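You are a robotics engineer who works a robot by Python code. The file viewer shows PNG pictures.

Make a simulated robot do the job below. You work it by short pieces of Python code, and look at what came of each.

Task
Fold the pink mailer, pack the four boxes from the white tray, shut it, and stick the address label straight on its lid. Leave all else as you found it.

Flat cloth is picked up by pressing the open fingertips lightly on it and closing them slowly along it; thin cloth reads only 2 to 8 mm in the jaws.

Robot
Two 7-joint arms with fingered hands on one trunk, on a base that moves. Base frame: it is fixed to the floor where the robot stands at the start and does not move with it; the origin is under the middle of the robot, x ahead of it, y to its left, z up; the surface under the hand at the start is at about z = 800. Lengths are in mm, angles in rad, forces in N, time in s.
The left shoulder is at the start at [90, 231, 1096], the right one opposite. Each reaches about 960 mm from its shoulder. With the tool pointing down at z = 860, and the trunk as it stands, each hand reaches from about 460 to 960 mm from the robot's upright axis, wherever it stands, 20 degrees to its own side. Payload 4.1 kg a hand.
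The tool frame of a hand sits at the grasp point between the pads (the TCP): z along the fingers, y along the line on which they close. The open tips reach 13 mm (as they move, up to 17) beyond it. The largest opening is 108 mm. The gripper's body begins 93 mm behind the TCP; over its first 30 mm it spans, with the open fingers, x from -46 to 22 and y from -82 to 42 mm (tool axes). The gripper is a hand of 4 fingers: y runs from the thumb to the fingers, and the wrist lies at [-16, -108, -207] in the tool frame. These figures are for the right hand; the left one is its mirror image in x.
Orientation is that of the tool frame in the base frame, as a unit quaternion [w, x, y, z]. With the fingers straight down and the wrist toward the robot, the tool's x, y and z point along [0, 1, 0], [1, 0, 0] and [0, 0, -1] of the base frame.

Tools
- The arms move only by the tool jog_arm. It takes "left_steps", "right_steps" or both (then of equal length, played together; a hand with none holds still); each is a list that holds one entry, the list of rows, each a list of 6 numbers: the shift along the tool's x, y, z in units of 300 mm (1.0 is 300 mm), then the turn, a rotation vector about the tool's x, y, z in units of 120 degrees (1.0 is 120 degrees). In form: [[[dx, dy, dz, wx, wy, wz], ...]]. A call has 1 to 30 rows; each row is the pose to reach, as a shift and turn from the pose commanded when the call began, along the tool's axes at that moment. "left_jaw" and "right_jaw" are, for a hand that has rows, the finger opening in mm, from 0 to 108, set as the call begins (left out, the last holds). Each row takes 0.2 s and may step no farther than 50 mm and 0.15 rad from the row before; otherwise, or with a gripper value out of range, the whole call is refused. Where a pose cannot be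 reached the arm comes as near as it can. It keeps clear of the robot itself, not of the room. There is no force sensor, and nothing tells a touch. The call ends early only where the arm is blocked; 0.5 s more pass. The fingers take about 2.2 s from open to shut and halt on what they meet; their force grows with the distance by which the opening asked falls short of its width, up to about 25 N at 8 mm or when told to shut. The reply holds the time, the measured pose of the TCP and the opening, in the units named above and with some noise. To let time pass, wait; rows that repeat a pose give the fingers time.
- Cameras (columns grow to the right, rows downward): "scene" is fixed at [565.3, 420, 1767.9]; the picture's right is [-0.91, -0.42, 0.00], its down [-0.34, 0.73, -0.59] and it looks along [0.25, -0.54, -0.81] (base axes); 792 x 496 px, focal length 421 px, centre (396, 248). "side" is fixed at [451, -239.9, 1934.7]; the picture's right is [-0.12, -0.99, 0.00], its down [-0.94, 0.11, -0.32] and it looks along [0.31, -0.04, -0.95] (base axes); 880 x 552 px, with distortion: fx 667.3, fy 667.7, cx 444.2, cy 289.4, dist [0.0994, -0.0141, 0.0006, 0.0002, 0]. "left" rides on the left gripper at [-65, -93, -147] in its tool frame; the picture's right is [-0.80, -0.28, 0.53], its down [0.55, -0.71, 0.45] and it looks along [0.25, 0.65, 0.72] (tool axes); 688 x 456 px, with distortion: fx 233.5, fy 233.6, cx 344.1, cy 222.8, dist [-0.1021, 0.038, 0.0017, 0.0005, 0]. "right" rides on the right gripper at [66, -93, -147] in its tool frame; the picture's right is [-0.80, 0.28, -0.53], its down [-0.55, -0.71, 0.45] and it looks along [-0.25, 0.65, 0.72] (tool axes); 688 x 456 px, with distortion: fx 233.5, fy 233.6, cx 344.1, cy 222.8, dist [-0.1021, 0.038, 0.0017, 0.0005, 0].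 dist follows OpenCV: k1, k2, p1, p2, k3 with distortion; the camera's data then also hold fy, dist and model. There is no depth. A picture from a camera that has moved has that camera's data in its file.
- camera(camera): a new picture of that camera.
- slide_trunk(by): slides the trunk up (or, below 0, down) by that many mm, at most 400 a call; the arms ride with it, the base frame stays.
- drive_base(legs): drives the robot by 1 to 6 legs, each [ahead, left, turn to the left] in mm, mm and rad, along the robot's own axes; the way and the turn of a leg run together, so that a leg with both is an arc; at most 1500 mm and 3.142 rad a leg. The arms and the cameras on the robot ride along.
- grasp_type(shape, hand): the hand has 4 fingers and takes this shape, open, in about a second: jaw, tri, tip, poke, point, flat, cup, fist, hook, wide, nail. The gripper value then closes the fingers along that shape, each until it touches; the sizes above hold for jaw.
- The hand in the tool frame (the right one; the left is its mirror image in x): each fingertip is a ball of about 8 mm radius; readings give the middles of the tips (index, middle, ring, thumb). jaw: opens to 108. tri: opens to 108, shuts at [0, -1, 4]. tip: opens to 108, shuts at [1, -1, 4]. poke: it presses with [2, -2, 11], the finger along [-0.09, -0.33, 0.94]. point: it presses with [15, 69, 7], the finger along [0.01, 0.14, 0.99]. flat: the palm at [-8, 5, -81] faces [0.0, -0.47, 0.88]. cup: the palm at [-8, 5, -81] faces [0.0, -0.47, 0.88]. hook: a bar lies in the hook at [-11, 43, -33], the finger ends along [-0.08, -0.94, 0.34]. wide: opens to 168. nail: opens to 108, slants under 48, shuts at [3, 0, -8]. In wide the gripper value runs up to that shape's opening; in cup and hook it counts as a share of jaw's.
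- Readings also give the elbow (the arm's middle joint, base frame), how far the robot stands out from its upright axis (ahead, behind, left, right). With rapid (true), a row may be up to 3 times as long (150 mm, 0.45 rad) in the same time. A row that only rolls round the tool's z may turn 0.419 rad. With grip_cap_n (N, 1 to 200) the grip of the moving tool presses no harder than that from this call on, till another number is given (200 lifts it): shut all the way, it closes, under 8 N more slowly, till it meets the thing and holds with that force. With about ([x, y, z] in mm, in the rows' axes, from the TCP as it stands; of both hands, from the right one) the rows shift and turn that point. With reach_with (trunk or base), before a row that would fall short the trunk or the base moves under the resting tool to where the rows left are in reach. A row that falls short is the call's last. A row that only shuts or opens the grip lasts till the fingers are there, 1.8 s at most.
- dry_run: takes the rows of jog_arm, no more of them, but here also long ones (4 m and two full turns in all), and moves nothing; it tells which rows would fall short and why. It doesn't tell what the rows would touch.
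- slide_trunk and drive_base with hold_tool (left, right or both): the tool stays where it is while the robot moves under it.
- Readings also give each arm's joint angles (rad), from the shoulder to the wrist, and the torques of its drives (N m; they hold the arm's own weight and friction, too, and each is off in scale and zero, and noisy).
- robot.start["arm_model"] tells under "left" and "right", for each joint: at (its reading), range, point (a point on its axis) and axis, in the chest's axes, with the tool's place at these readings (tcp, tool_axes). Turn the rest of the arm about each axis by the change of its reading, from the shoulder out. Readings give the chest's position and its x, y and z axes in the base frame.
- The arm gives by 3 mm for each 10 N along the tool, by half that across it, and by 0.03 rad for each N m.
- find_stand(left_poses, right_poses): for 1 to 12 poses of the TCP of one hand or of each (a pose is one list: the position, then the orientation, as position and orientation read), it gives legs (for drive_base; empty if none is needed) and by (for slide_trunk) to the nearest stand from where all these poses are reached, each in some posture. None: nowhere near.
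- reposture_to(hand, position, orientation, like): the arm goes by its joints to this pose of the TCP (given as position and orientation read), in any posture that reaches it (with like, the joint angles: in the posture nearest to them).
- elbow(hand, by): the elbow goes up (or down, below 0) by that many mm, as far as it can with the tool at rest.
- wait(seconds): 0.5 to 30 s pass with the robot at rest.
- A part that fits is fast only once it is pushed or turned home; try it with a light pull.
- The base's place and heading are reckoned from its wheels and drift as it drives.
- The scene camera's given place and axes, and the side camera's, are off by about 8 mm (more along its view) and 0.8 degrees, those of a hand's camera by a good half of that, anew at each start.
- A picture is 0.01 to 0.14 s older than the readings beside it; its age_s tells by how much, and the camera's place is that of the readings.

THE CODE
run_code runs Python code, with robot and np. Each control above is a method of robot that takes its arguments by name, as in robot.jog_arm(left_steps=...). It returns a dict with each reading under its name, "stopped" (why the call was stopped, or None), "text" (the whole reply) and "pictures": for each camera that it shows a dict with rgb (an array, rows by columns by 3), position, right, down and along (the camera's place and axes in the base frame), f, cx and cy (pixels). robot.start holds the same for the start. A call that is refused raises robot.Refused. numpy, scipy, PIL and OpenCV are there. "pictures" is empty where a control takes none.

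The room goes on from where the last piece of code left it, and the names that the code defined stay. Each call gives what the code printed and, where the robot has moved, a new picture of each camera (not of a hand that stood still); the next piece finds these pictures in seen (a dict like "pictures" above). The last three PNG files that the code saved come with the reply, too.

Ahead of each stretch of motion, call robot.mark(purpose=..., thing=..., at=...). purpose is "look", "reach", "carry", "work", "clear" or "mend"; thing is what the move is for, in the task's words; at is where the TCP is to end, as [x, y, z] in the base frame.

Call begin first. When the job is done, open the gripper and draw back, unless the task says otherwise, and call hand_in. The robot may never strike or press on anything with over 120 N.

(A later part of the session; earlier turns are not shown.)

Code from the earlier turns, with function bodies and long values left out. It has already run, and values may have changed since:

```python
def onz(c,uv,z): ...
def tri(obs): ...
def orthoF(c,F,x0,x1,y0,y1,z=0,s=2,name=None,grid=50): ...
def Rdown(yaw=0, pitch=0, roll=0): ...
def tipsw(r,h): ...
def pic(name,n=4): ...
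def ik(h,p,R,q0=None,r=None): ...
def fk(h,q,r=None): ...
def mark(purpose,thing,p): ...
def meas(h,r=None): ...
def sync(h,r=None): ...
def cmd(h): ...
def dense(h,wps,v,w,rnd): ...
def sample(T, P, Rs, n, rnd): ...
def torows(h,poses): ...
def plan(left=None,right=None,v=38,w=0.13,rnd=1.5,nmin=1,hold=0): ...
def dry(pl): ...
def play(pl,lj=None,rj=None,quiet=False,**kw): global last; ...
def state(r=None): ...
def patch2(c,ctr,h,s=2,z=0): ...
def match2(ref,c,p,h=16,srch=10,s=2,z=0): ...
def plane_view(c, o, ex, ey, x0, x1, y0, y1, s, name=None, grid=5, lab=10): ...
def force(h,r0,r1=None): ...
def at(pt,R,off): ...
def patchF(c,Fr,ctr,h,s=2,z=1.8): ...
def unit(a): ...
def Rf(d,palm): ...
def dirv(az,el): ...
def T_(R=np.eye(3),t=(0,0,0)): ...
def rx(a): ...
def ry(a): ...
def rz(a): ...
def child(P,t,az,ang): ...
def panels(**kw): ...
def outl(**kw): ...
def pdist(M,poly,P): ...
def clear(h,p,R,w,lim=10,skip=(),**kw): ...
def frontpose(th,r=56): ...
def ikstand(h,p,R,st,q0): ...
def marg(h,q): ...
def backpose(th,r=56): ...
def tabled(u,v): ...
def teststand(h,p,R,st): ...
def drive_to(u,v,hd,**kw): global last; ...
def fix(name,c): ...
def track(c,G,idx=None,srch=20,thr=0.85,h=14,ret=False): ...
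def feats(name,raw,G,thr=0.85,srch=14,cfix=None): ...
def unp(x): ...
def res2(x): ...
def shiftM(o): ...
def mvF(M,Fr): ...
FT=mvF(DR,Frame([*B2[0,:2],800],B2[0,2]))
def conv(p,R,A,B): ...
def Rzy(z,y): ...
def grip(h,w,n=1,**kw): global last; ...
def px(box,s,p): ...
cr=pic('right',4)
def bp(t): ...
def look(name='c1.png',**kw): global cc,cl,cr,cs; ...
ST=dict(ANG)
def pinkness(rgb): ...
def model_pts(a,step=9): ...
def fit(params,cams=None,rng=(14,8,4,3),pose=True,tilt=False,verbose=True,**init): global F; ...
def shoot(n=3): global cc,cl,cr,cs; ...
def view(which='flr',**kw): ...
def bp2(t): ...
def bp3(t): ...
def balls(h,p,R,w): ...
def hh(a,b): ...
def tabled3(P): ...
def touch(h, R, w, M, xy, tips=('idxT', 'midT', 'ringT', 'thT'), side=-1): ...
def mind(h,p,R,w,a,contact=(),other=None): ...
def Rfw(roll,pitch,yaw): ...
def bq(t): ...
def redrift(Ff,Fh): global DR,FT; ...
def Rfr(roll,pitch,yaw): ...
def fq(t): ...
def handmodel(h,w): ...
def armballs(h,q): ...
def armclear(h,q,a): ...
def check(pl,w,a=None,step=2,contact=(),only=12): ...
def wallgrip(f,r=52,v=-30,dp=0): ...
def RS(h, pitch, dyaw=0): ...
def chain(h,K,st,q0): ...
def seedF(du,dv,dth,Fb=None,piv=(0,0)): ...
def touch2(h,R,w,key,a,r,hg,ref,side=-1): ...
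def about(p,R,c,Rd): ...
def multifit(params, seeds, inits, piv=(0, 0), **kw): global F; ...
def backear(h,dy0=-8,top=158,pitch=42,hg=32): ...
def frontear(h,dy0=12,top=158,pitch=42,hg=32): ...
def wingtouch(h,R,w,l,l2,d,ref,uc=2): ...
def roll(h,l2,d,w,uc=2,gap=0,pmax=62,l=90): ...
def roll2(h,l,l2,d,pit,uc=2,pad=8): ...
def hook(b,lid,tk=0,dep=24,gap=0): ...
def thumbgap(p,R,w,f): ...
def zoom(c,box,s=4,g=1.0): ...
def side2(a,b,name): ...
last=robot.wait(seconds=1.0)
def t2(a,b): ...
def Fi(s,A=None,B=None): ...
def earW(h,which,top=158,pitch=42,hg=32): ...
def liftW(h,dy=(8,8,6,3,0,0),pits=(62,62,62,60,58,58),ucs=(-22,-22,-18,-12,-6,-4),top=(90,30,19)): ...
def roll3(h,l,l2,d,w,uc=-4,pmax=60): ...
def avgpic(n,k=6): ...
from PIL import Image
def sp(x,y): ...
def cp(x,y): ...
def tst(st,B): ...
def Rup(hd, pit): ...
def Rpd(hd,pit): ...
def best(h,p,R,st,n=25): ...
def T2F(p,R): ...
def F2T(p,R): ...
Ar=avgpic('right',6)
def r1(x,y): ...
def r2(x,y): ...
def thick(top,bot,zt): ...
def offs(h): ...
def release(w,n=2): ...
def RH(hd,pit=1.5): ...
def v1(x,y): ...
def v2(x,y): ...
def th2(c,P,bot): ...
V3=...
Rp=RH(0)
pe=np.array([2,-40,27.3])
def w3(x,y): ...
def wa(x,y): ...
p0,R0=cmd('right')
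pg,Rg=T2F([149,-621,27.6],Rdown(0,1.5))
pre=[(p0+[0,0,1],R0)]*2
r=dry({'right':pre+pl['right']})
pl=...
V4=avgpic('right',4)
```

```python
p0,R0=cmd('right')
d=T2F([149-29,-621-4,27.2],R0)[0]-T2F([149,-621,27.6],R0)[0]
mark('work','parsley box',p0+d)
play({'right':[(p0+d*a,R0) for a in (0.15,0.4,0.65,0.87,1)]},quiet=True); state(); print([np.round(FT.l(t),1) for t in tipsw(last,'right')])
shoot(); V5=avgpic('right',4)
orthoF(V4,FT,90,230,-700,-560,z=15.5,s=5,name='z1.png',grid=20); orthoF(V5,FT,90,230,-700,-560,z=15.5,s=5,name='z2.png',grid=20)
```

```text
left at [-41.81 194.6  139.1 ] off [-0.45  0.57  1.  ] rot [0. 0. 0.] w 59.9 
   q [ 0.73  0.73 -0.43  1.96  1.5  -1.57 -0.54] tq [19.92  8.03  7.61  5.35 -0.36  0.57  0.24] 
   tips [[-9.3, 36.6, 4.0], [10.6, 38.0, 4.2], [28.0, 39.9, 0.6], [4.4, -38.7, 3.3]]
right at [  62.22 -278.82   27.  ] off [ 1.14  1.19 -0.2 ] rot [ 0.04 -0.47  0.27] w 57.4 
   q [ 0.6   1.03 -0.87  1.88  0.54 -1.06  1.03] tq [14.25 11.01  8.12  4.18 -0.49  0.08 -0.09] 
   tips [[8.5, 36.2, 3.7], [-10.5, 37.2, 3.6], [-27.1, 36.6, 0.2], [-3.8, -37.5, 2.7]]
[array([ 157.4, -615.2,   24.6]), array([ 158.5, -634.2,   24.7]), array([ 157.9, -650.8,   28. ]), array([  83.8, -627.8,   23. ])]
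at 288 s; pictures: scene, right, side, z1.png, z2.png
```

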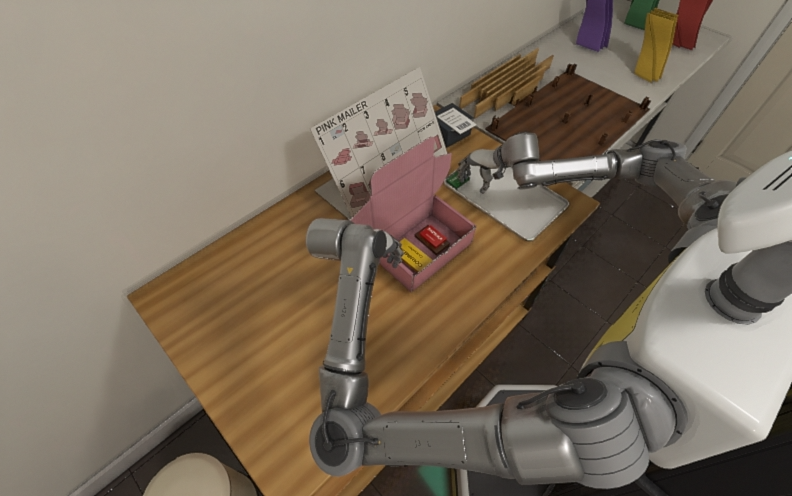

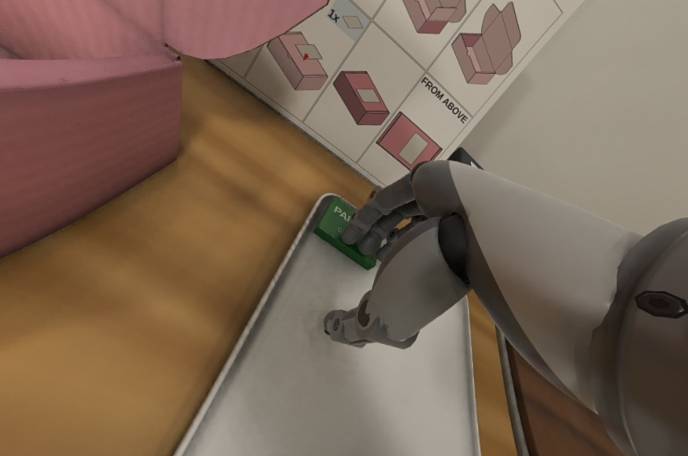

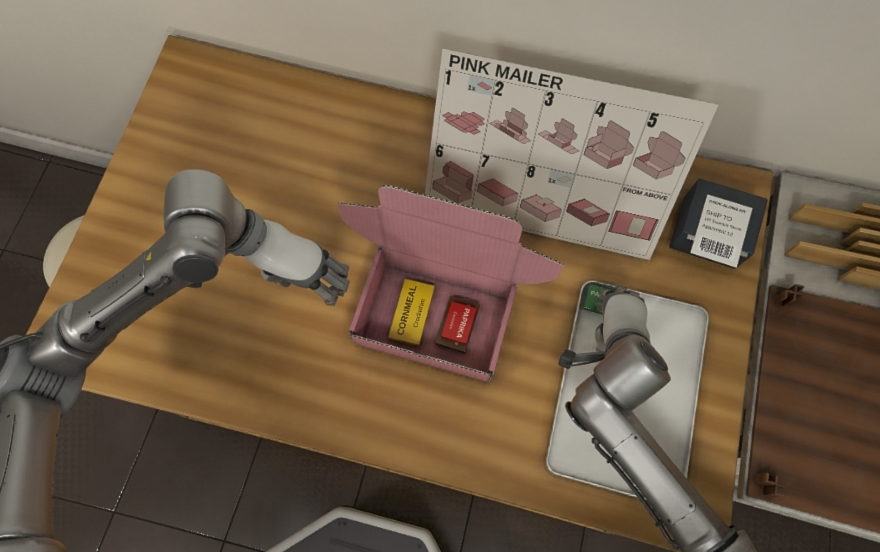

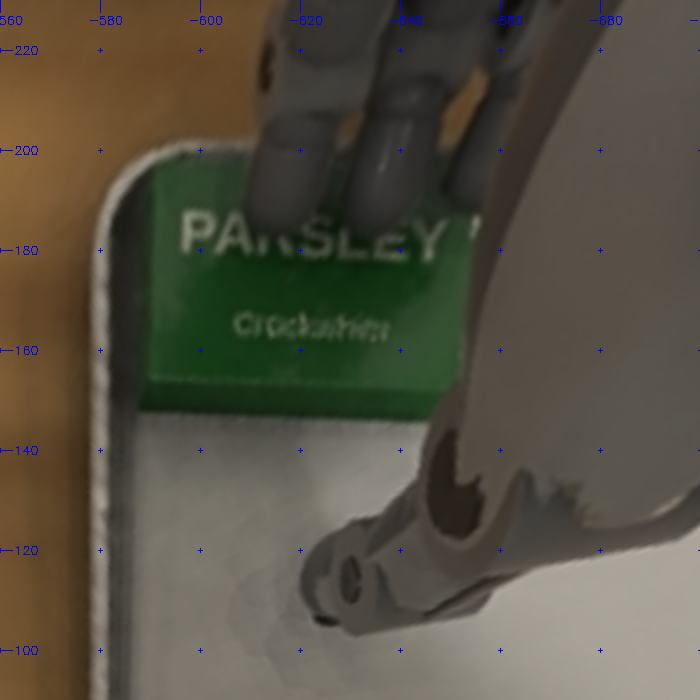

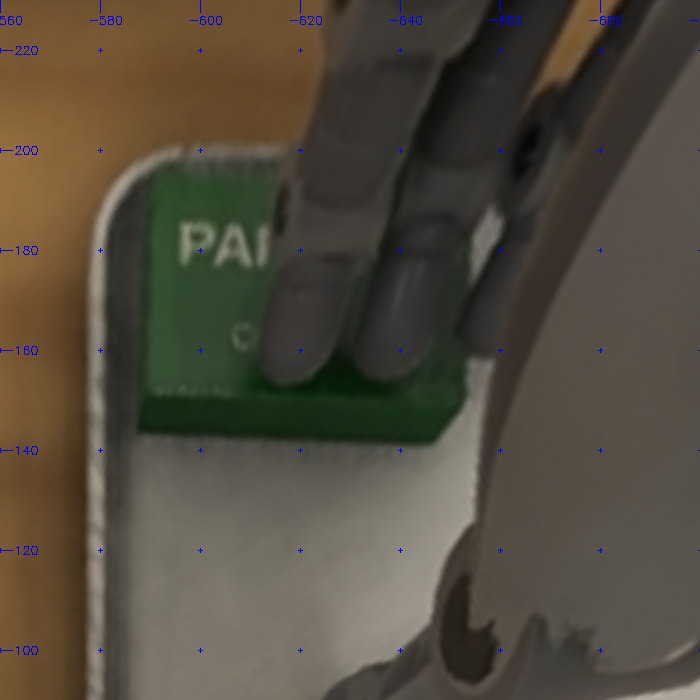

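```python
p0,R0=cmd('right')
def tp(u,v,z): return T2F([u,v,z],R0)[0]
rr=[tp(126,-624,33),tp(150,-622,36),tp(169,-621,34),tp(170.5,-621,28),tp(170,-621,25.6)]
mark('mend','parsley box',tp(145,-623,18.5))
play({'right':[(p,R0) for p in rr]},quiet=True); state(); print([np.round(FT.l(t),1) for t in tipsw(last,'right')])
V6=pic('right')
rr=[tp(165,-621,25.6),tp(158,-622,25.2),tp(151,-623,23),tp(146,-623,20),tp(144,-623,18.4)]
play({'right':[(p,R0) for p in rr]},quiet=True); state(); print([np.round(FT.l(t),1) for t in tipsw(last,'right')])
V5=avgpic('right',3)
orthoF(V6,FT,90,230,-700,-560,z=15.5,s=5,name='z1.png',grid=20); orthoF(V5,FT,90,230,-700,-560,z=15.5,s=5,name='z2.png',grid=20)
```

```text
left at [-41.59 194.59 138.9 ] off [-0.23  0.55  0.8 ] rot [0. 0. 0.] w 59.9 
   q [ 0.72  0.73 -0.43  1.96  1.49 -1.57 -0.54] tq [19.99  8.37  7.65  5.49 -0.3   0.55  0.24] 
   tips [[-9.3, 36.6, 4.0], [10.6, 38.0, 4.2], [28.0, 39.9, 0.6], [4.4, -38.7, 3.3]]
right at [ 110.38 -275.23   24.2 ] off [-0.56 -0.73 -1.4 ] rot [ 0.13 -0.12  0.11] w 56.3 
   q [ 0.7   0.95 -0.9   1.7   0.6  -1.02  0.95] tq [19.41 10.26 10.26  4.49 -1.42  0.69  0.04] 
   tips [[8.5, 36.2, 3.7], [-9.1, 36.0, 4.9], [-27.1, 36.6, 0.2], [-3.8, -37.5, 2.7]]
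[array([ 205.7, -613.1,   21.5]), array([ 205.6, -630.7,   20.3]), array([ 206.1, -648.7,   25. ]), array([ 132. , -625.6,   20.4])]
left at [-41.68 194.55 139.  ] off [-0.32  0.52  0.9 ] rot [0. 0. 0.] w 59.9 
   q [ 0.72  0.73 -0.43  1.96  1.49 -1.57 -0.54] tq [19.5   8.11  7.54  5.46 -0.38  0.56  0.25] 
   tips [[-9.3, 36.6, 4.0], [10.6, 38.0, 4.2], [28.0, 39.9, 0.6], [4.4, -38.7, 3.3]]
right at [  86.6  -278.41   18.3 ] off [ 1.59 -1.13 -0.1 ] rot [ 0.13 -0.12  0.11] w 56.0 
   q [ 0.64  0.98 -0.89  1.78  0.56 -1.03  0.99] tq [17.5  11.35  9.43  5.07 -1.24  0.44  0.05] 
   tips [[8.5, 36.2, 3.7], [-9.1, 36.0, 4.9], [-27.1, 36.6, 0.2], [-3.4, -36.1, 3.0]]
[array([ 181.8, -615.6,   15.6]), array([ 181.7, -633.2,   14.4]), array([ 182.2, -651.2,   19.1]), array([ 109.6, -627.6,   14.3])]
at 291 s; pictures: scene, right, side, z1.png, z2.png
```

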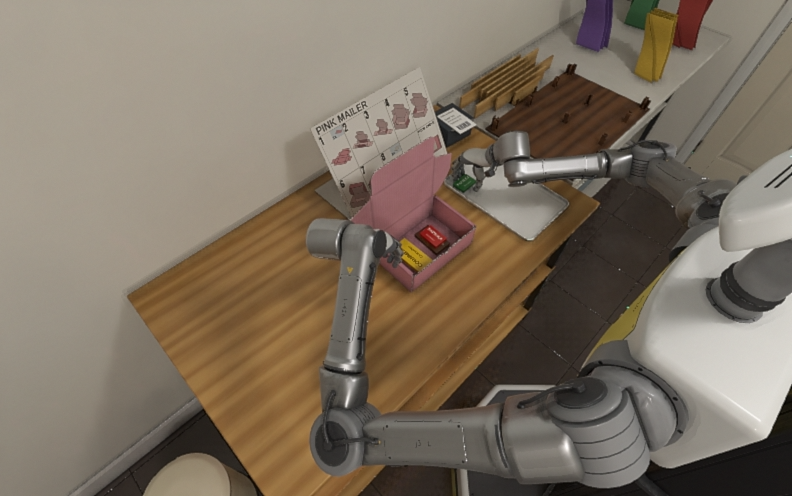

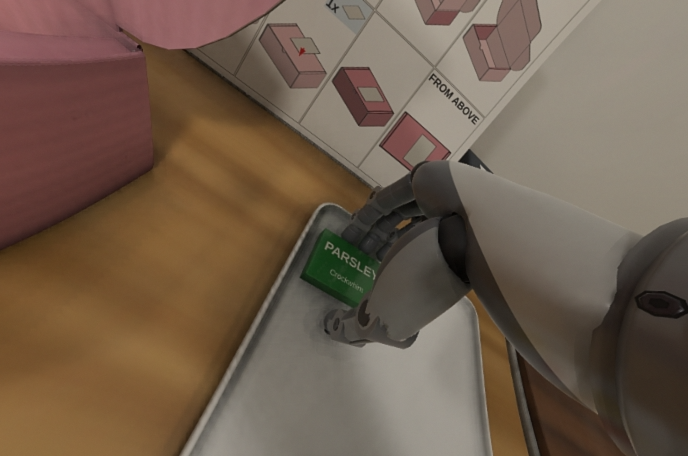

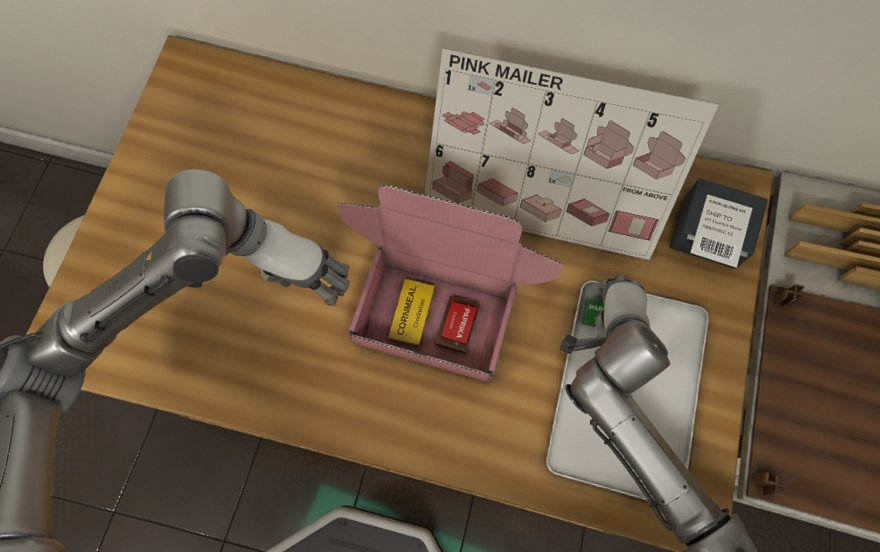

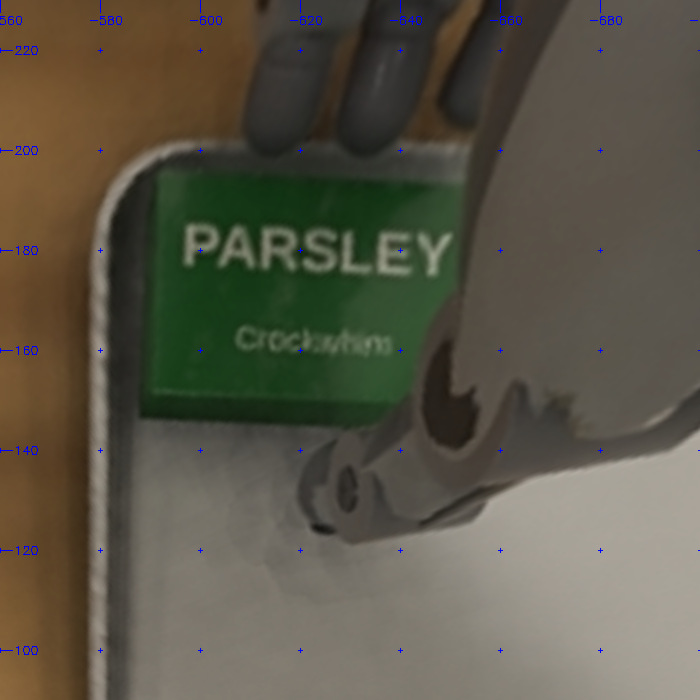

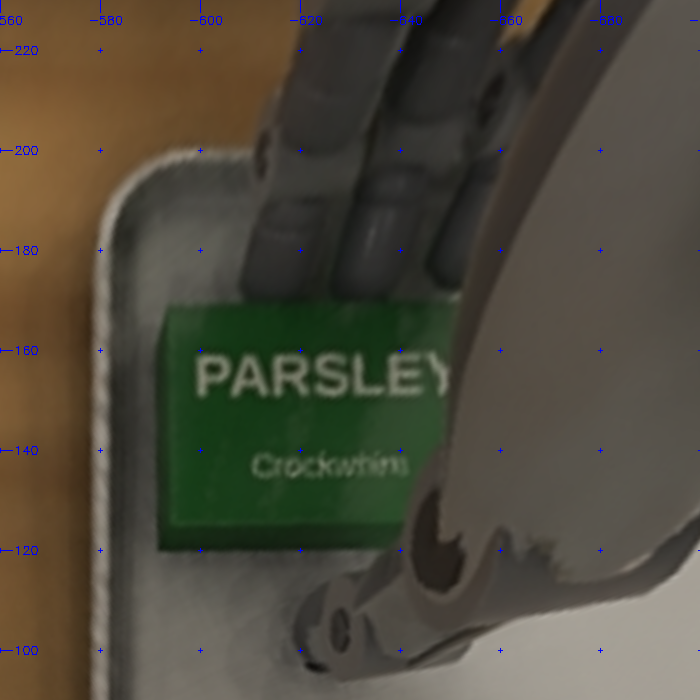

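```python
p0,R0=cmd('right')
mark('reach','parsley box',p0+[0,0,-1])
play({'right':[(p0+[0,0,-0.9],R0)]},quiet=True)
grip('right',34); state(); print([np.round(FT.l(t),1) for t in tipsw(last,'right')])
p0,R0=cmd('right')
Rp=RH(2)
pe=np.array([0,42,28.2])
pl=plan(right=[(p0+[-3,0,20],R0,12),(np.array([25,-268,80.]),Rdown(20,1.5)),(np.array([-16,-205,114.]),Rdown(55,1.5)),(np.array([-14,-90,122.]),RH(-5)),(np.array([-3,20,112.]),Rp),(np.array([0,41,80.]),Rp),(pe+[0,0,19],Rp,22),(pe,Rp,9)],v=38,w=0.14)
print(len(pl['right'])); check(pl,{'left':60,'right':40},step=1,only=22)
r=dry(pl); print(r['text'][:40])
shoot(); Image.fromarray(cr['rgb']).crop((200,140,480,420)).resize((840,840),Image.BICUBIC).save('z1.png')
```

```text
left at [-41.77 194.51 139.  ] off [-0.41  0.48  0.9 ] rot [0. 0. 0.] w 59.9 
   q [ 0.72  0.73 -0.43  1.96  1.49 -1.56 -0.54] tq [19.54  8.43  7.69  5.69 -0.34  0.54  0.25] 
   tips [[-9.3, 36.6, 4.0], [10.6, 38.0, 4.2], [28.0, 39.9, 0.6], [4.4, -38.7, 3.3]]
right at [  85.99 -278.23   17.8 ] off [ 0.98 -0.95  0.3 ] rot [-0.16  0.07  0.26] w 37.0 
   q [ 0.64  0.98 -0.89  1.77  0.56 -1.03  0.99] tq [16.72 10.    8.65  4.06 -0.82  0.51 -0.03] 
   tips [[8.1, 24.6, 4.2], [-9.0, 25.1, 4.0], [-26.3, 25.1, -0.5], [-2.3, -30.4, 2.9]]
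[array([ 169.6, -615.8,   14.2]), array([ 170.2, -632.9,   14.5]), array([ 170.1, -650.2,   19. ]), array([ 114.6, -626.4,   14.1])]
22
r 0 [  84. -277.   21.] (6.6, 'thT-table') 
r 1 [  82. -277.   32.] (17.1, 'thT-table') 
r 16 [-1. 31. 94.] (21.9, 'wrist-tuck') 
r 17 [-0. 41. 69.] (19.9, 'mid2-li') 
r 18 [ 0. 42. 50.] (14.0, 'mid2-li') 
r 19 [ 0. 42. 39.] (11.0, 'mid1-li') 
r 20 [ 0. 42. 31.] (10.9, 'mid1-li') 
r 21 [ 0. 42. 28.] (10.9, 'mid1-li') 
rows 22 every row is in reach
right fingertips at the last pose, as now bent (base frame): [[796.0, -181.0, 823.0], [812.0, -187.0, 823.0], [828.0, -193.0, 827.0], [786.0, -236.0, 823.0]]
every row is in reach
right fingertips a
at 293 s; pictures: scene, right, side, z1.png
```

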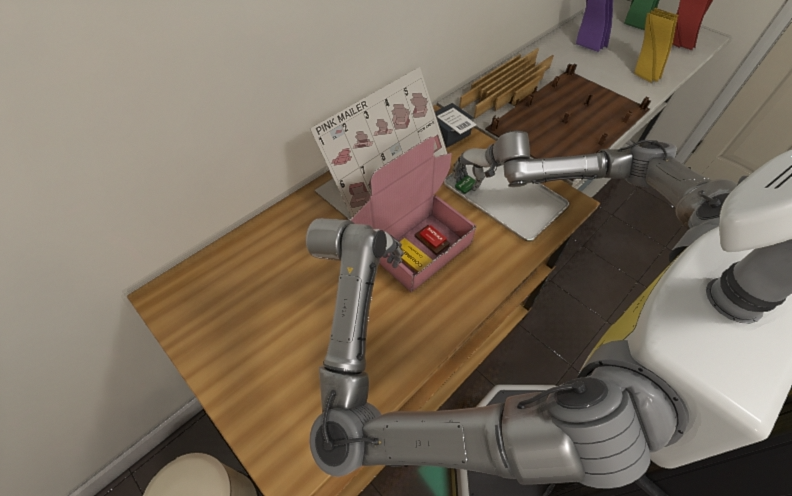

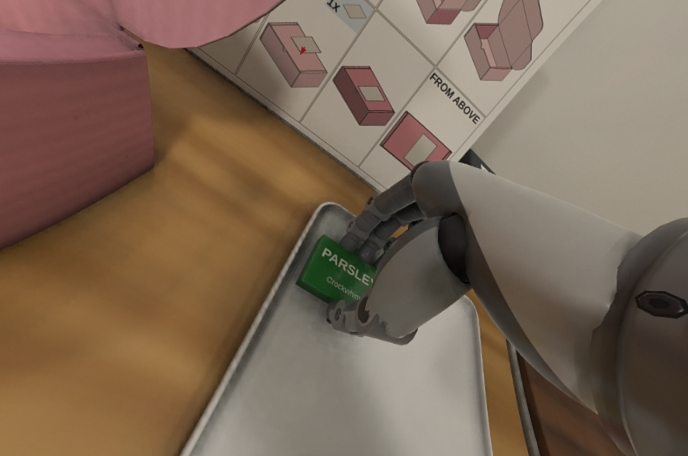

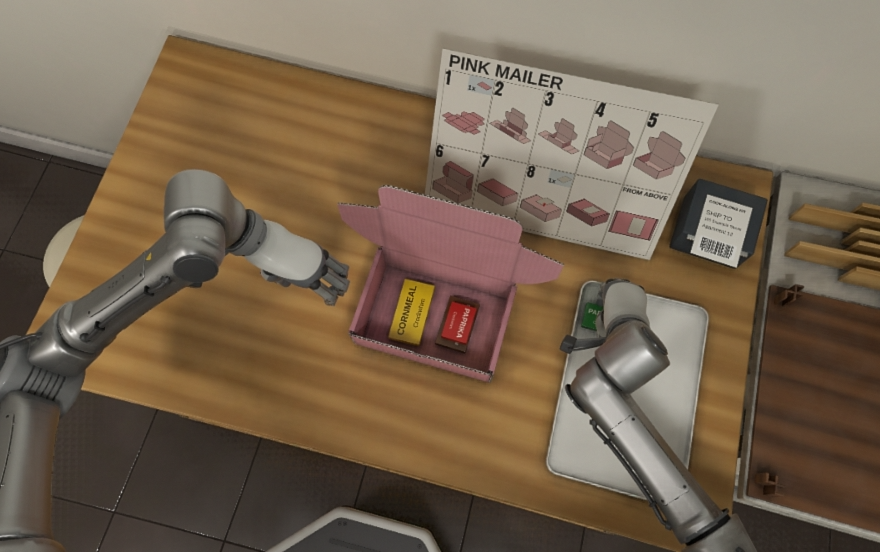

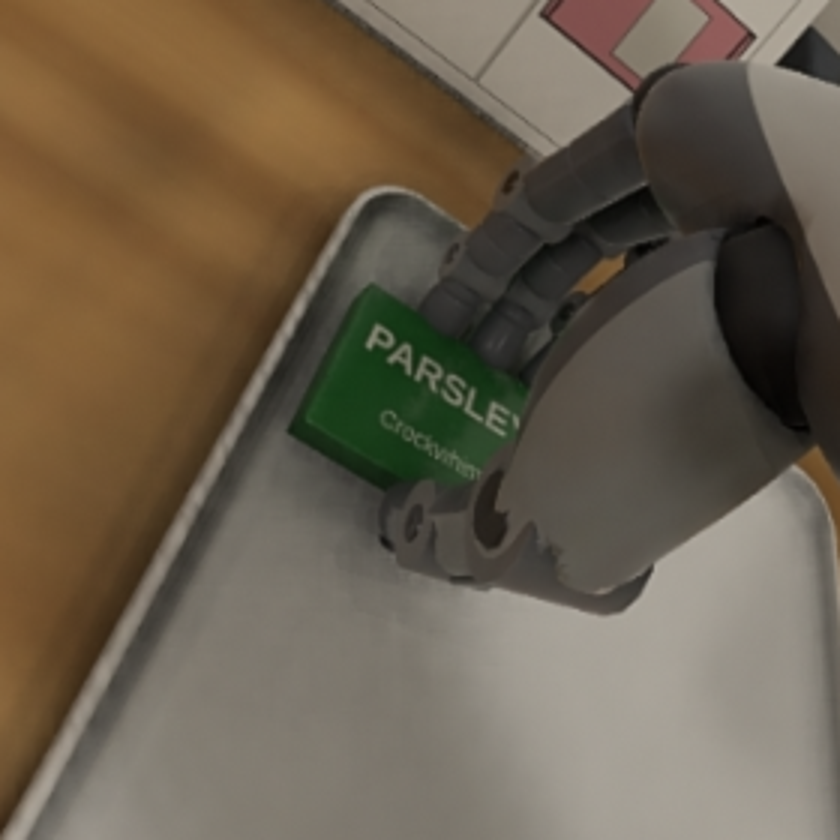

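```python
mark('carry','parsley box',pe)
play({'right':pl['right'][:2]},quiet=True); print(last['right_gripper_width'])
if last['right_gripper_width']>35.8:
    play({'right':pl['right'][2:]},quiet=True)
state(); shoot()
```

```text
38.1
left at [-41.8  195.36 138.7 ] off [-0.44  1.33  0.6 ] rot [-0.11 -0.02  0.02] w 59.9 
   q [ 0.72  0.73 -0.43  1.96  1.49 -1.56 -0.54] tq [20.04  8.05  7.58  5.57 -0.34  0.55  0.23] 
   tips [[-9.3, 36.6, 4.0], [10.6, 38.0, 4.2], [28.0, 39.9, 0.6], [4.4, -38.7, 3.3]]
right at [-0.35 43.62 29.5 ] off [-0.35  1.62  1.3 ] rot [ 0.14 -0.05 -0.03] w 37.9 
   q [ 1.05  0.64 -1.14  1.67  1.51 -0.94 -0.5 ] tq [19.72  5.6   7.22  3.79 -0.47  0.14  0.02] 
   tips [[9.4, 24.3, 3.9], [-10.4, 24.2, 4.1], [-26.3, 25.1, -0.5], [-3.1, -29.1, 2.6]]
at 298 s; pictures: scene, right, side
```

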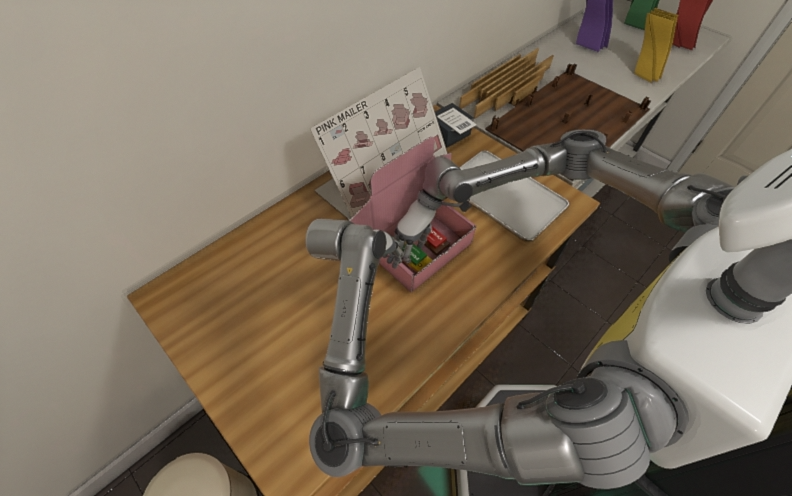

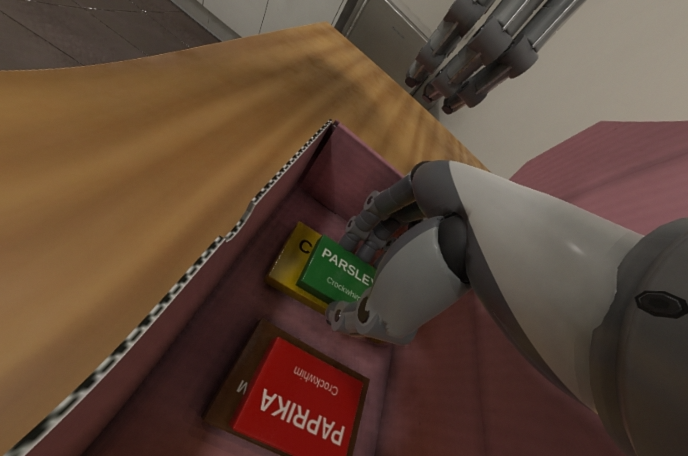

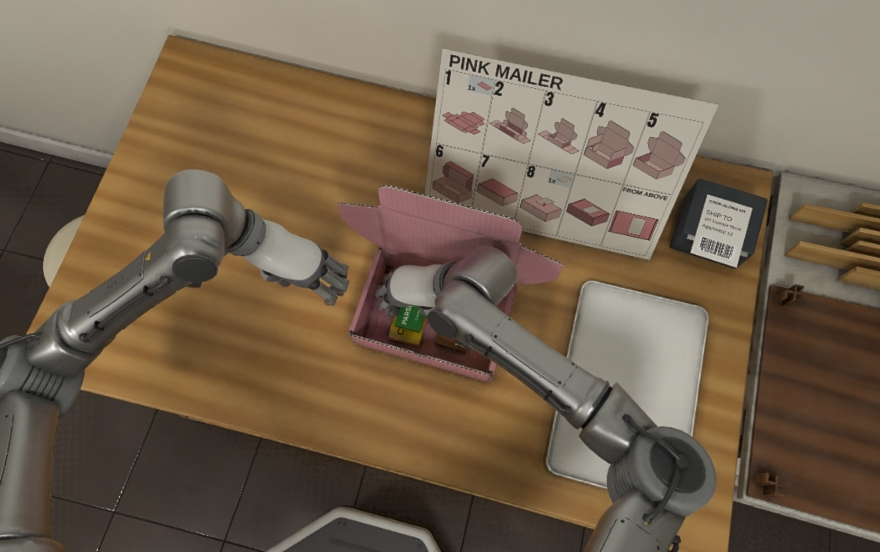

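```python
b=balls('right',np.zeros(3),np.eye(3),44)
print(type(b),len(b))
for x in b: print(type(x), getattr(x,'shape',None))
try:
    for n,p,r in zip(*b): print(n,np.round(p,1),r)
except Exception as e:
    print(e); print(b)
P=panels(**ST)
for k in ('lid','dr','dl','tuck','b','f'): print(k,np.round(P[k][0],2).tolist(),np.round(P[k][1],1).tolist())
print(ST)
```

```text
<class 'tuple'> 3
<class 'numpy.ndarray'> (95, 3)
<class 'numpy.ndarray'> (95,)
<class 'list'> None
[ 12.  33. -86.] 10.0 idx1
[ 11.75  34.68 -77.83] 9.8 idx1
[ 11.5   36.35 -69.67] 9.7 idx1
[ 11.25  38.03 -61.5 ] 9.5 idx1
[ 11.    39.7  -53.33] 9.3 idx1
[ 10.75  41.38 -45.17] 9.2 idx1
[ 10.5   43.06 -37.  ] 9.0 idx1
[ 10.5   43.06 -37.  ] 9.0 idx2
[ 10.    41.32 -28.  ] 8.7 idx2
[  9.5   39.59 -19.  ] 8.3 idx2
[  9.    37.86 -10.  ] 8.0 idx2
[  9.    37.86 -10.  ] 8.0 idx3
[ 9.   32.36 -0.2 ] 8.0 idx3
[ 9. 30.  4.] 8.0 idxT
[-10.   36.5 -89.5] 10.0 mid1
[-10.    38.76 -81.45] 9.8 mid1
[-10.    41.02 -73.4 ] 9.7 mid1
[-10.    43.28 -65.35] 9.5 mid1
[-10.    45.54 -57.3 ] 9.3 mid1
[-10.    47.8  -49.25] 9.2 mid1
[-10.    50.06 -41.2 ] 9.0 mid1
[-10.    50.06 -41.2 ] 9.0 mid2
[-10.    47.86 -31.73] 8.7 mid2
[-10.    45.66 -22.27] 8.3 mid2
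[-10.    43.46 -12.8 ] 8.0 mid2
[-10.    43.46 -12.8 ] 8.0 mid3
[-10.    34.04  -1.04] 8.0 mid3
[-10.  30.   4.] 8.0 midT
[-32.   34.5 -87.5] 10.0 ring1
[-31.67  36.43 -79.38] 9.8 ring1
[-31.33  38.35 -71.27] 9.7 ring1
[-31.    40.28 -63.15] 9.5 ring1
[-30.67  42.2  -55.03] 9.3 ring1
[-30.33  44.13 -46.92] 9.2 ring1
[-30.    46.06 -38.8 ] 9.0 ring1
[-30.    46.06 -38.8 ] 9.0 ring2
[-29.33  44.12 -30.93] 8.7 ring2
[-28.67  42.19 -23.07] 8.3 ring2
[-28.    40.26 -15.2 ] 8.0 ring2
[-28.    40.26 -15.2 ] 8.0 ring3
[-28.    33.08  -4.56] 8.0 ring3
[-28.  30.   0.] 8.0 ringT
[   0.  -30. -100.] 18.0 th1
[  0.   -31.29 -91.6 ] 17.0 th1
[  0.   -32.57 -83.2 ] 16.0 th1
[  0.   -33.86 -74.8 ] 15.0 th1
[  0.   -35.14 -66.4 ] 14.0 th1
[  0.   -36.43 -58.  ] 13.0 th1
[  0.   -36.43 -58.  ] 12.0 th2
[  0.   -36.   -49.75] 11.5 th2
[  0.   -35.57 -41.5 ] 11.0 th2
[  0.   -35.14 -33.25] 10.5 th2
[  0.   -34.71 -25.  ] 10.0 th2
[  0.   -34.71 -25.  ] 10.0 th3
[ -0.97 -33.24 -15.2 ] 9.5 th3
[ -1.94 -31.76  -5.4 ] 9.0 th3
[ -2.77 -30.5    3.  ] 11.0 thT
[  6.  25. -94.] 15.0 palm
[  5.18  17.78 -98.  ] 16.0 palm
[   4.36   10.56 -102.  ] 17.0 palm
[   3.53    3.33 -106.  ] 18.0 palm
[   2.71   -3.89 -110.  ] 19.0 palm
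[   1.89  -11.11 -114.  ] 20.0 palm
[   1.07  -18.33 -118.  ] 21.0 palm
[   0.24  -25.56 -122.  ] 22.0 palm
[  -0.58  -32.78 -126.  ] 23.0 palm
[  -1.4  -40.  -130. ] 24.0 palm
[-12.  25. -94.] 15.0 palm
[-12.02  17.78 -98.  ] 16.0 palm
[ -12.04   10.56 -102.  ] 17.0 palm
[ -12.07    3.33 -106.  ] 18.0 palm
[ -12.09   -3.89 -110.  ] 19.0 palm
[ -12.11  -11.11 -114.  ] 20.0 palm
[ -12.13  -18.33 -118.  ] 21.0 palm
[ -12.16  -25.56 -122.  ] 22.0 palm
[ -12.18  -32.78 -126.  ] 23.0 palm
[ -12.2  -40.  -130. ] 24.0 palm
[-32.  25. -94.] 15.0 palm
[-31.13  17.78 -98.  ] 16.0 palm
[ -30.27   10.56 -102.  ] 17.0 palm
[ -29.4     3.33 -106.  ] 18.0 palm
[ -28.53   -3.89 -110.  ] 19.0 palm
[ -27.67  -11.11 -114.  ] 20.0 palm
[ -26.8   -18.33 -118.  ] 21.0 palm
[ -25.93  -25.56 -122.  ] 22.0 palm
[ -25.07  -32.78 -126.  ] 23.0 palm
[ -24.2  -40.  -130. ] 24.0 palm
[ -16.  -55. -138.] 36.0 flange
[ -16.    -60.   -144.75] 36.0 flange
[ -16.   -65.  -151.5] 36.0 flange
[ -16.    -70.   -158.25] 36.0 flange
[ -16.  -75. -165.] 36.0 flange
[ -16. -108. -207.] 45.0 wrist
[  66.  -95. -150.] 20.0 cam
[ -16.   -126.21 -230.84] 43.0 wrist
lid [[0.04, 0.0, -1.0, 80.82], [0.0, 1.0, 0.0, 0.0], [1.0, 0.0, 0.04, 78.85], [0.0, 0.0, 0.0, 1.0]] [[0, -110], [150, -110], [150, 110], [0, 110]]
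dr [[0.0, 0.04, -1.0, 80.82], [-1.0, 0.0, 0.0, -110.0], [0.0, 1.0, 0.04, 78.85], [0.0, 0.0, 0.0, 1.0]] [[0, 2], [15, 6], [30, 16], [53, 40], [69, 67], [69, 119], [0, 142]]
dl [[0.0, -0.04, -1.0, 80.82], [1.0, 0.0, 0.0, 110.0], [0.0, -1.0, 0.04, 78.85], [0.0, 0.0, 0.0, 1.0]] [[0, -2], [15, -6], [30, -16], [53, -40], [69, -67], [69, -119], [0, -142]]
tuck [[-0.02, 0.0, -1.0, 87.51], [0.0, 1.0, 0.0, 0.0], [1.0, 0.0, -0.02, 228.7], [0.0, 0.0, 0.0, 1.0]] [[0, -105], [58, -105], [69, -99], [73, -85], [73, 85], [69, 99], [58, 105], [0, 105]]
b [[0.06, 0.0, -1.0, 76.0], [0.0, 1.0, 0.0, 0.0], [1.0, 0.0, 0.06, 1.0], [0.0, 0.0, 0.0, 1.0]] [[0, -117], [78, -117], [78, 117], [0, 117]]
f [[-0.07, -0.0, 1.0, -76.0], [0.0, -1.0, -0.0, 0.0], [1.0, 0.0, 0.07, 1.0], [0.0, 0.0, 0.0, 1.0]] [[0, -117], [78, -117], [78, 117], [0, 117]]
{'f': np.float64(86.14411148641616), 'b': np.float64(86.45381199745935), 'fl': 90, 'fr': 90, 'bl': 90, 'br': 90, 'lid': np.float64(0.9903668336688661), 'tuck': np.float64(3.5394019606944966), 'dl': 0, 'dr': 0, 'l': np.float64(90.54198862316314), 'r': 90.5, 'l2': np.float64(179.343394074007), 'r2': 179.5}
at 298 s; pictures: none, as the robot has not moved
```

```python
from scipy.optimize import minimize
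from scipy.spatial.transform import Rotation as Rot, Slerp
KL={'lid':220,'dr':140,'dl':140,'tuck':210}
def interp(keys,step=2.0):
    out=[]
    for (p0,R0,w0),(p1,R1,w1) in zip(keys[:-1],keys[1:]):
        ang=np.linalg.norm(Rot.from_matrix(R0.T@R1).as_rotvec())
        n=int(max(np.linalg.norm(np.array(p1)-p0)/step,ang*60/step,abs(w1-w0)/step,1))+1
        sl=Slerp([0,1],Rot.from_matrix([R0,R1]))
        for i in range(1,n+1):
            a=i/n; out.append((np.array(p0)*(1-a)+np.array(p1)*a,sl(a).as_matrix(),w0*(1-a)+w1*a,i==n))
    return out
def qs(h,keys,js,pan,st0=None,verbose=True,neutral=None):
    st=dict(ST if st0 is None else st0); x=np.array([st[j] for j in js],float); x0=x.copy() if neutral is None else np.array(neutral,float); k=np.array([KL[j] for j in js])*0.029*np.pi/180
    for p,R,w,key in interp(keys):
        C,r,nm=balls(h,p,R,w); xp=x.copy()
        def pen(x):
            s=dict(st); s.update(zip(js,x)); P=panels(**s)
            return np.array([r+0.9-pdist(P[q][0],P[q][1],C) for q in pan])
        def E(x):
            d=np.abs(x-x0); e=np.where(d<80,0.5*d*d,80*d-3200)
            return np.sum(k*(e+8*np.sqrt((x-xp)**2+0.02)))+0.5*25*np.sum(np.maximum(pen(x),0).max(1)**2)
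        x=minimize(E,x,method='Nelder-Mead',options=dict(initial_simplex=x+np.r_[np.zeros((1,len(x))),np.eye(len(x))*0.7],xatol=0.05,fatol=0.01)).x
        x0=np.clip(x0,x-80,x+80)
        if key and verbose:
            pe=pen(x); 
            print(np.round(p,0),round(w),dict(zip(js,np.round(x,0))),[(q,nm[int(np.argmax(pe[i]))],round(float(pe[i].max()),1)) for i,q in enumerate(pan)])
    st.update(zip(js,x)); return st,x0
def RF(h,pit=12,yaw=0):
    s=1 if h=='right' else -1
    return Rzy(dirv(s*(90+yaw),-pit),dirv(s*yaw,0))
def flapkeys(h,uc,w=44,pit=12):
    s=1 if h=='right' else -1
    R=RF(h,pit); th=np.array([-2.8*s,-(w/2+8.5),3])
    K=[]
    for i,f,ss,ww in [(-95,-22,52,w),(-56,-20,50,w),(-50,-8,48,w),(-47,8,46,w),(-43,24,46,w),(-34,37,48,w),(-20,45,52,w),(-4,47,60,w),(12,46,68,w),(24,42,70,w),(28,28,70,28),(30,15,70,10)]:
        th=np.array([-2.8*s,-(ww/2+8.5),3])
        K.append((np.array([uc-f,-s*(110-i),79+ss])-R@th,R,ww))
    return K
K=flapkeys('right',83.5)
s1,n1=qs('right',K,['lid','dr'],['lid','dr']); print(n1)
```

```text
Traceback (most recent call last):
  File "code170", line 41, in <module>
    s1,n1=qs('right',K,['lid','dr'],['lid','dr']); print(n1)
          ~~^^^^^^^^^^^^^^^^^^^^^^^^^^^^^^^^^^^^^
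  File "code170", line 23, in qs
    x=minimize(E,x,method='Nelder-Mead',options=dict(initial_simplex=x+np.r_[np.zeros((1,len(x))),np.eye(len(x))*0.7],xatol=0.05,fatol=0.01)).x
      ~~~~~~~~^^^^^^^^^^^^^^^^^^^^^^^^^^^^^^^^^^^^^^^^^^^^^^^^^^^^^^^^^^^^^^^^^^^^^^^^^^^^^^^^^^^^^^^^^^^^^^^^^^^^^^^^^^^^^^^^^^^^^^^^^^^^^^^
  File "code170", line 22, in E
    return np.sum(k*(e+8*np.sqrt((x-xp)**2+0.02)))+0.5*25*np.sum(np.maximum(pen(x),0).max(1)**2)
                                                                            ~~~^^^
  File "code170", line 19, in pen
    return np.array([r+0.9-pdist(P[q][0],P[q][1],C) for q in pan])
                     ~~~~~^~~~~~~~~~~~~~~~~~~~~~~~~
ValueError: setting an array element with a sequence. The requested array has an inhomogeneous shape after 2 dimensions. The detected shape was (2, 95) + inhomogeneous part.
at 298 s; pictures: none, as the robot has not moved
```

```python
o=pdist(P['lid'][0],P['lid'][1],b[0]); print([getattr(x,'shape',None) for x in o])
def qs(h,keys,js,pan,st0=None,verbose=True,neutral=None):
    st=dict(ST if st0 is None else st0); x=np.array([st[j] for j in js],float); x0=x.copy() if neutral is None else np.array(neutral,float); k=np.array([KL[j] for j in js])*0.029*np.pi/180
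    for p,R,w,key in interp(keys):
        C,r,nm=balls(h,p,R,w); xp=x.copy()
        def pen(x):
            s=dict(st); s.update(zip(js,x)); P=panels(**s)
            return np.array([r+0.9-pdist(P[q][0],P[q][1],C)[0] for q in pan])
        def E(x):
            d=np.abs(x-x0); e=np.where(d<80,0.5*d*d,80*d-3200)
            return np.sum(k*(e+8*np.sqrt((x-xp)**2+0.02)))+0.5*10*np.sum(np.maximum(pen(x),0).max(1)**2)
        x=minimize(E,x,method='Nelder-Mead',options=dict(initial_simplex=x+np.r_[np.zeros((1,len(x))),np.eye(len(x))*0.7],xatol=0.05,fatol=0.01)).x
        x0=np.clip(x0,x-80,x+80)
        if key and verbose:
            pe=pen(x)
            print(np.round(p,0),round(w),{j:int(round(v)) for j,v in zip(js,x)},[(q,nm[int(np.argmax(pe[i]))],round(float(pe[i].max()),1)) for i,q in enumerate(pan)])
    st.update(zip(js,x)); return st,x0
s1,n1=qs('right',K,['lid','dr'],['lid','dr']); print(n1)
```

```text
[(95,), (95, 3)]
[ 134. -168.  132.] 44 {'lid': 1, 'dr': 0} [('lid', 'thT', -46.7), ('dr', 'thT', -7.5)]
[ 122. -162.  130.] 44 {'lid': 2, 'dr': 4} [('lid', 'thT', -37.9), ('dr', 'thT', 0.1)]
[ 106. -159.  128.] 44 {'lid': 9, 'dr': 17} [('lid', 'thT', -34.1), ('dr', 'thT', 0.2)]
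[  90. -155.  128.] 44 {'lid': 17, 'dr': 29} [('lid', 'thT', -31.2), ('dr', 'thT', 0.4)]
[  77. -146.  130.] 44 {'lid': 31, 'dr': 34} [('lid', 'thT', -22.0), ('dr', 'thT', 0.5)]
[  69. -132.  134.] 44 {'lid': 45, 'dr': 30} [('lid', 'thT', -7.3), ('dr', 'thT', 0.6)]
[  67. -116.  142.] 44 {'lid': 49, 'dr': 9} [('lid', 'thT', 0.2), ('dr', 'thT', 0.3)]
[  68. -100.  150.] 44 {'lid': 45, 'dr': 6} [('lid', 'thT', 0.3), ('dr', 'th3', -3.0)]
[ 72. -88. 152.] 44 {'lid': 42, 'dr': 5} [('lid', 'thT', 0.3), ('dr', 'th2', -2.9)]
[ 78. -84. 152.] 28 {'lid': 34, 'dr': 5} [('lid', 'th2', -0.1), ('dr', 'th1', 0.2)]
[ 82. -82. 152.] 10 {'lid': 29, 'dr': 7} [('lid', 'th2', -2.2), ('dr', 'th1', 0.1)]
[0.99 0.  ]
at 298 s; pictures: none, as the robot has not moved
```

```python
def flapkeys(h,w=52,pit=10,st=None,tab=None):
    s=1 if h=='right' else -1; key='dr' if s>0 else 'dl'; st=dict(ST if st is None else st); l0=st['lid']
    K=[]
    for al,ph,d,ss,yaw,ww in tab:
        a=dict(st); a[key]=al; a['lid']=l0+ph
        M=panels(**a)[key][0]
        c=(M@np.array([d,s*ss,-12,1]))[:3]
        R=RF(h,pit,yaw); th=np.array([-2.8*s,-(ww/2+8.5),3])
        K.append((c-R@th,R,ww))
    return K
w=54
TAB=[(-12,0,54,56,-25,w),(0,0,54,56,-25,w),(15,5,55,56,-25,w),(30,11,55,56,-22,w),(45,15,55,57,-17,w),(60,15,55,59,-11,w),(75,12,54,62,-5,w),(90,5,53,66,0,w),(103,0,52,70,0,w),(118,-3,52,72,0,w),(145,-2,44,72,0,30),(176,0,34,72,0,10)]
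K=flapkeys('right',tab=TAB)
s1,n1=qs('right',K,['lid','dr'],['lid','dr']); print(n1)
for d in [(4,0,0),(-4,0,0),(0,4,0),(0,-4,0),(0,4,4),(4,4,4),(-4,-4,-4)]:
    s1,n1=qs('right',[(p+d,R,ww) for p,R,ww in K],['lid','dr'],['lid','dr'],verbose=False); print(d,round(s1['lid']),round(s1['dr']))
```

```text
[ 126. -181.  138.] 54 {'lid': 2, 'dr': 7} [('lid', 'thT', -42.8), ('dr', 'th2', 0.1)]
[ 107. -183.  138.] 54 {'lid': 5, 'dr': 17} [('lid', 'thT', -43.6), ('dr', 'th3', 0.2)]
[  88. -179.  135.] 54 {'lid': 14, 'dr': 29} [('lid', 'thT', -43.0), ('dr', 'thT', 0.3)]
[  72. -170.  131.] 54 {'lid': 19, 'dr': 43} [('lid', 'thT', -41.9), ('dr', 'thT', 0.4)]
[  62. -157.  131.] 54 {'lid': 23, 'dr': 56} [('lid', 'thT', -38.5), ('dr', 'thT', 0.5)]
[  57. -141.  135.] 54 {'lid': 25, 'dr': 70} [('lid', 'thT', -31.2), ('dr', 'thT', 0.8)]
[  61. -124.  146.] 54 {'lid': 9, 'dr': 90} [('lid', 'midT', -13.5), ('dr', 'thT', 0.7)]
[  66. -112.  154.] 54 {'lid': -3, 'dr': 102} [('lid', 'idxT', -0.1), ('dr', 'thT', 0.6)]
[ 72. -99. 159.] 54 {'lid': -7, 'dr': 115} [('lid', 'idxT', 0.1), ('dr', 'thT', 0.6)]
[ 75. -83. 157.] 30 {'lid': -2, 'dr': 144} [('lid', 'idxT', 0.6), ('dr', 'thT', 0.8)]
[ 83. -79. 155.] 10 {'lid': -1, 'dr': 172} [('lid', 'idxT', 0.9), ('dr', 'thT', 1.0)]
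[ 0.99 91.92]
(4, 0, 0) 26 6
(-4, 0, 0) 2 171
(0, 4, 0) 27 15
(0, -4, 0) -1 171
(0, 4, 4) 27 6
(4, 4, 4) 25 4
(-4, -4, -4) 2 170
at 298 s; pictures: none, as the robot has not moved
```

```python
def flapkeys(h,pit=10,st=None,tab=None):
    s=1 if h=='right' else -1; key='dr' if s>0 else 'dl'; st=dict(ST if st is None else st); l0=st['lid']
    K=[]
    for al,ph,d,ss,yaw,ww,gap in tab:
        a=dict(st); a[key]=al; a['lid']=l0+ph
        M,poly=panels(**a)[key]
        R=RF(h,pit,yaw); th=np.array([-2.8*s,-(ww/2+8.5),3])
        for t in np.arange(70,0,-0.5):
            p=(M@np.array([d,s*ss,-t,1]))[:3]-R@th
            C,r,nm=balls(h,p,R,ww); m=np.array([n.startswith('th') for n in nm])
            if np.min(pdist(M,poly,C[m])[0]-r[m]-0.9)<gap: break
        K.append((p,R,ww))
    return K
w=54
TAB=[(0,0,58,76,-55,w,12),(0,0,58,76,-55,w,0),(15,0,56,76,-55,w,0),(30,3,54,76,-55,w,0),(45,7,52,75,-55,w,0),(60,11,52,74,-55,w,0),(72,12,53,72,-50,w,0),(83,10,53,72,-35,w,0),(92,5,53,72,-17,w,0),(102,0,52,72,0,w,0),(118,-4,52,72,0,w,0),(145,-2,44,72,0,30,0),(176,0,34,72,0,10,0)]
K=flapkeys('right',tab=TAB)
s1,n1=qs('right',K,['lid','dr'],['lid','dr']); print(n1)
for d in [(5,0,0),(-5,0,0),(0,5,0),(0,-5,0),(5,5,4),(-5,-5,-4)]:
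    s1,n1=qs('right',[(p+d,R,ww) for p,R,ww in K],['lid','dr'],['lid','dr'],verbose=False); print(d,round(s1['lid']),round(s1['dr']))
```

```text
[ 146. -198.  156.] 54 {'lid': 1, 'dr': 0} [('lid', 'thT', -59.6), ('dr', 'th2', 0.0)]
[ 117. -202.  157.] 54 {'lid': 5, 'dr': 11} [('lid', 'thT', -52.0), ('dr', 'th2', 0.2)]
[  91. -198.  158.] 54 {'lid': 13, 'dr': 23} [('lid', 'thT', -45.1), ('dr', 'th2', 0.2)]
[  68. -188.  155.] 54 {'lid': 18, 'dr': 39} [('lid', 'thT', -36.7), ('dr', 'th2', 0.3)]
[  50. -177.  150.] 54 {'lid': 23, 'dr': 51} [('lid', 'thT', -31.1), ('dr', 'th2', 0.4)]
[  44. -167.  146.] 54 {'lid': 41, 'dr': 40} [('lid', 'thT', -16.4), ('dr', 'thT', 0.5)]
[  49. -151.  147.] 54 {'lid': 50, 'dr': 25} [('lid', 'thT', -6.7), ('dr', 'thT', 0.5)]
[  58. -133.  152.] 54 {'lid': 50, 'dr': 14} [('lid', 'thT', -2.0), ('dr', 'thT', 0.3)]
[  66. -114.  156.] 54 {'lid': 46, 'dr': 8} [('lid', 'thT', 0.1), ('dr', 'thT', 0.1)]
[ 73. -99. 160.] 54 {'lid': 41, 'dr': 6} [('lid', 'thT', 0.2), ('dr', 'th3', -3.5)]
[ 75. -84. 157.] 30 {'lid': 35, 'dr': 5} [('lid', 'th2', -0.1), ('dr', 'th1', 0.2)]
[ 83. -79. 155.] 10 {'lid': 29, 'dr': 7} [('lid', 'th2', -2.2), ('dr', 'th1', 0.2)]
[0.99 0.  ]
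(5, 0, 0) 26 6
(-5, 0, 0) 31 7
(0, 5, 0) 27 17
(0, -5, 0) 28 8
(5, 5, 4) 24 4
(-5, -5, -4) 32 8
at 298 s; pictures: none, as the robot has not moved
```

```python
def flapkeys(h,pit=10,st=None,tab=None):
    s=1 if h=='right' else -1; key='dr' if s>0 else 'dl'; st=dict(ST if st is None else st); l0=st['lid']
    K=[]
    for mode,al,ph,d,ss,yaw,ww,gap in tab:
        a=dict(st); a[key]=al; a['lid']=l0+ph
        M,poly=panels(**a)[key]
        R=RF(h,pit,yaw); th=np.array([-2.8*s,-(ww/2+8.5),3])
        for t in np.arange(45,-10,-0.25):
            if mode=='t': p=(M@np.array([d,s*ss,-t,1]))[:3]-R@th
            else: p=(M@np.array([69,s*ss,0,1]))[:3]-R@np.array([-1*s,th[1]-t,d])
            C,r,nm=balls(h,p,R,ww); m=np.array([n.startswith('th') for n in nm])
            if np.min(pdist(M,poly,C[m])[0]-r[m]-0.9)<gap: break
        K.append((p,R,ww))
    return K
w=54
TAB=[('e',0,0,-22,80,-50,w,12),('e',0,0,-22,80,-50,w,0),('e',15,1,-22,80,-50,w,0),('e',30,4,-20,80,-52,w,0),('e',45,7,-18,80,-55,w,0),('e',60,9,-15,79,-58,w,0),('t',73,10,55,76,-58,w,0),('t',85,8,55,75,-45,w,0),('t',93,4,54,74,-22,w,0),('t',102,0,53,73,0,w,0),('t',118,-4,52,72,0,w,0),('t',145,-2,44,72,0,30,0),('t',176,0,34,72,0,10,0)]
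K=flapkeys('right',tab=TAB)
s1,n1=qs('right',K,['lid','dr'],['lid','dr']); print(n1)
for d in [(5,0,0),(-5,0,0),(0,5,0),(0,-5,0),(5,5,4),(-5,-5,-4)]:
    s1,n1=qs('right',[(p+d,R,ww) for p,R,ww in K],['lid','dr'],['lid','dr'],verbose=False); print(d,round(s1['lid']),round(s1['dr']))
```

```text
[ 133. -203.  156.] 54 {'lid': 1, 'dr': 0} [('lid', 'thT', -57.3), ('dr', 'th2', 0.1)]
[ 114. -201.  156.] 54 {'lid': 5, 'dr': 12} [('lid', 'thT', -50.7), ('dr', 'th2', 0.2)]
[  90. -196.  155.] 54 {'lid': 12, 'dr': 25} [('lid', 'thT', -43.8), ('dr', 'th2', 0.2)]
[  68. -188.  153.] 54 {'lid': 17, 'dr': 39} [('lid', 'thT', -36.5), ('dr', 'th2', 0.3)]
[  51. -178.  149.] 54 {'lid': 21, 'dr': 53} [('lid', 'thT', -31.7), ('dr', 'th2', 0.4)]
[  39. -170.  151.] 54 {'lid': 33, 'dr': 54} [('lid', 'thT', -20.4), ('dr', 'th2', 0.4)]
[  44. -154.  152.] 54 {'lid': 48, 'dr': 29} [('lid', 'thT', -5.3), ('dr', 'thT', 0.4)]
[  56. -135.  155.] 54 {'lid': 48, 'dr': 13} [('lid', 'thT', -1.7), ('dr', 'thT', 0.3)]
[  65. -114.  157.] 54 {'lid': 46, 'dr': 7} [('lid', 'thT', 0.1), ('dr', 'thT', 0.1)]
[ 73. -99. 160.] 54 {'lid': 41, 'dr': 6} [('lid', 'thT', 0.2), ('dr', 'th3', -3.5)]
[ 74. -84. 157.] 30 {'lid': 35, 'dr': 5} [('lid', 'th2', -0.1), ('dr', 'th1', 0.2)]
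[ 82. -79. 155.] 10 {'lid': 29, 'dr': 7} [('lid', 'th2', -2.2), ('dr', 'th1', 0.1)]
[0.99 0.  ]
(5, 0, 0) 26 6
(-5, 0, 0) 32 7
(0, 5, 0) 28 17
(0, -5, 0) 28 8
(5, 5, 4) 24 4
(-5, -5, -4) 32 8
at 298 s; pictures: none, as the robot has not moved
```

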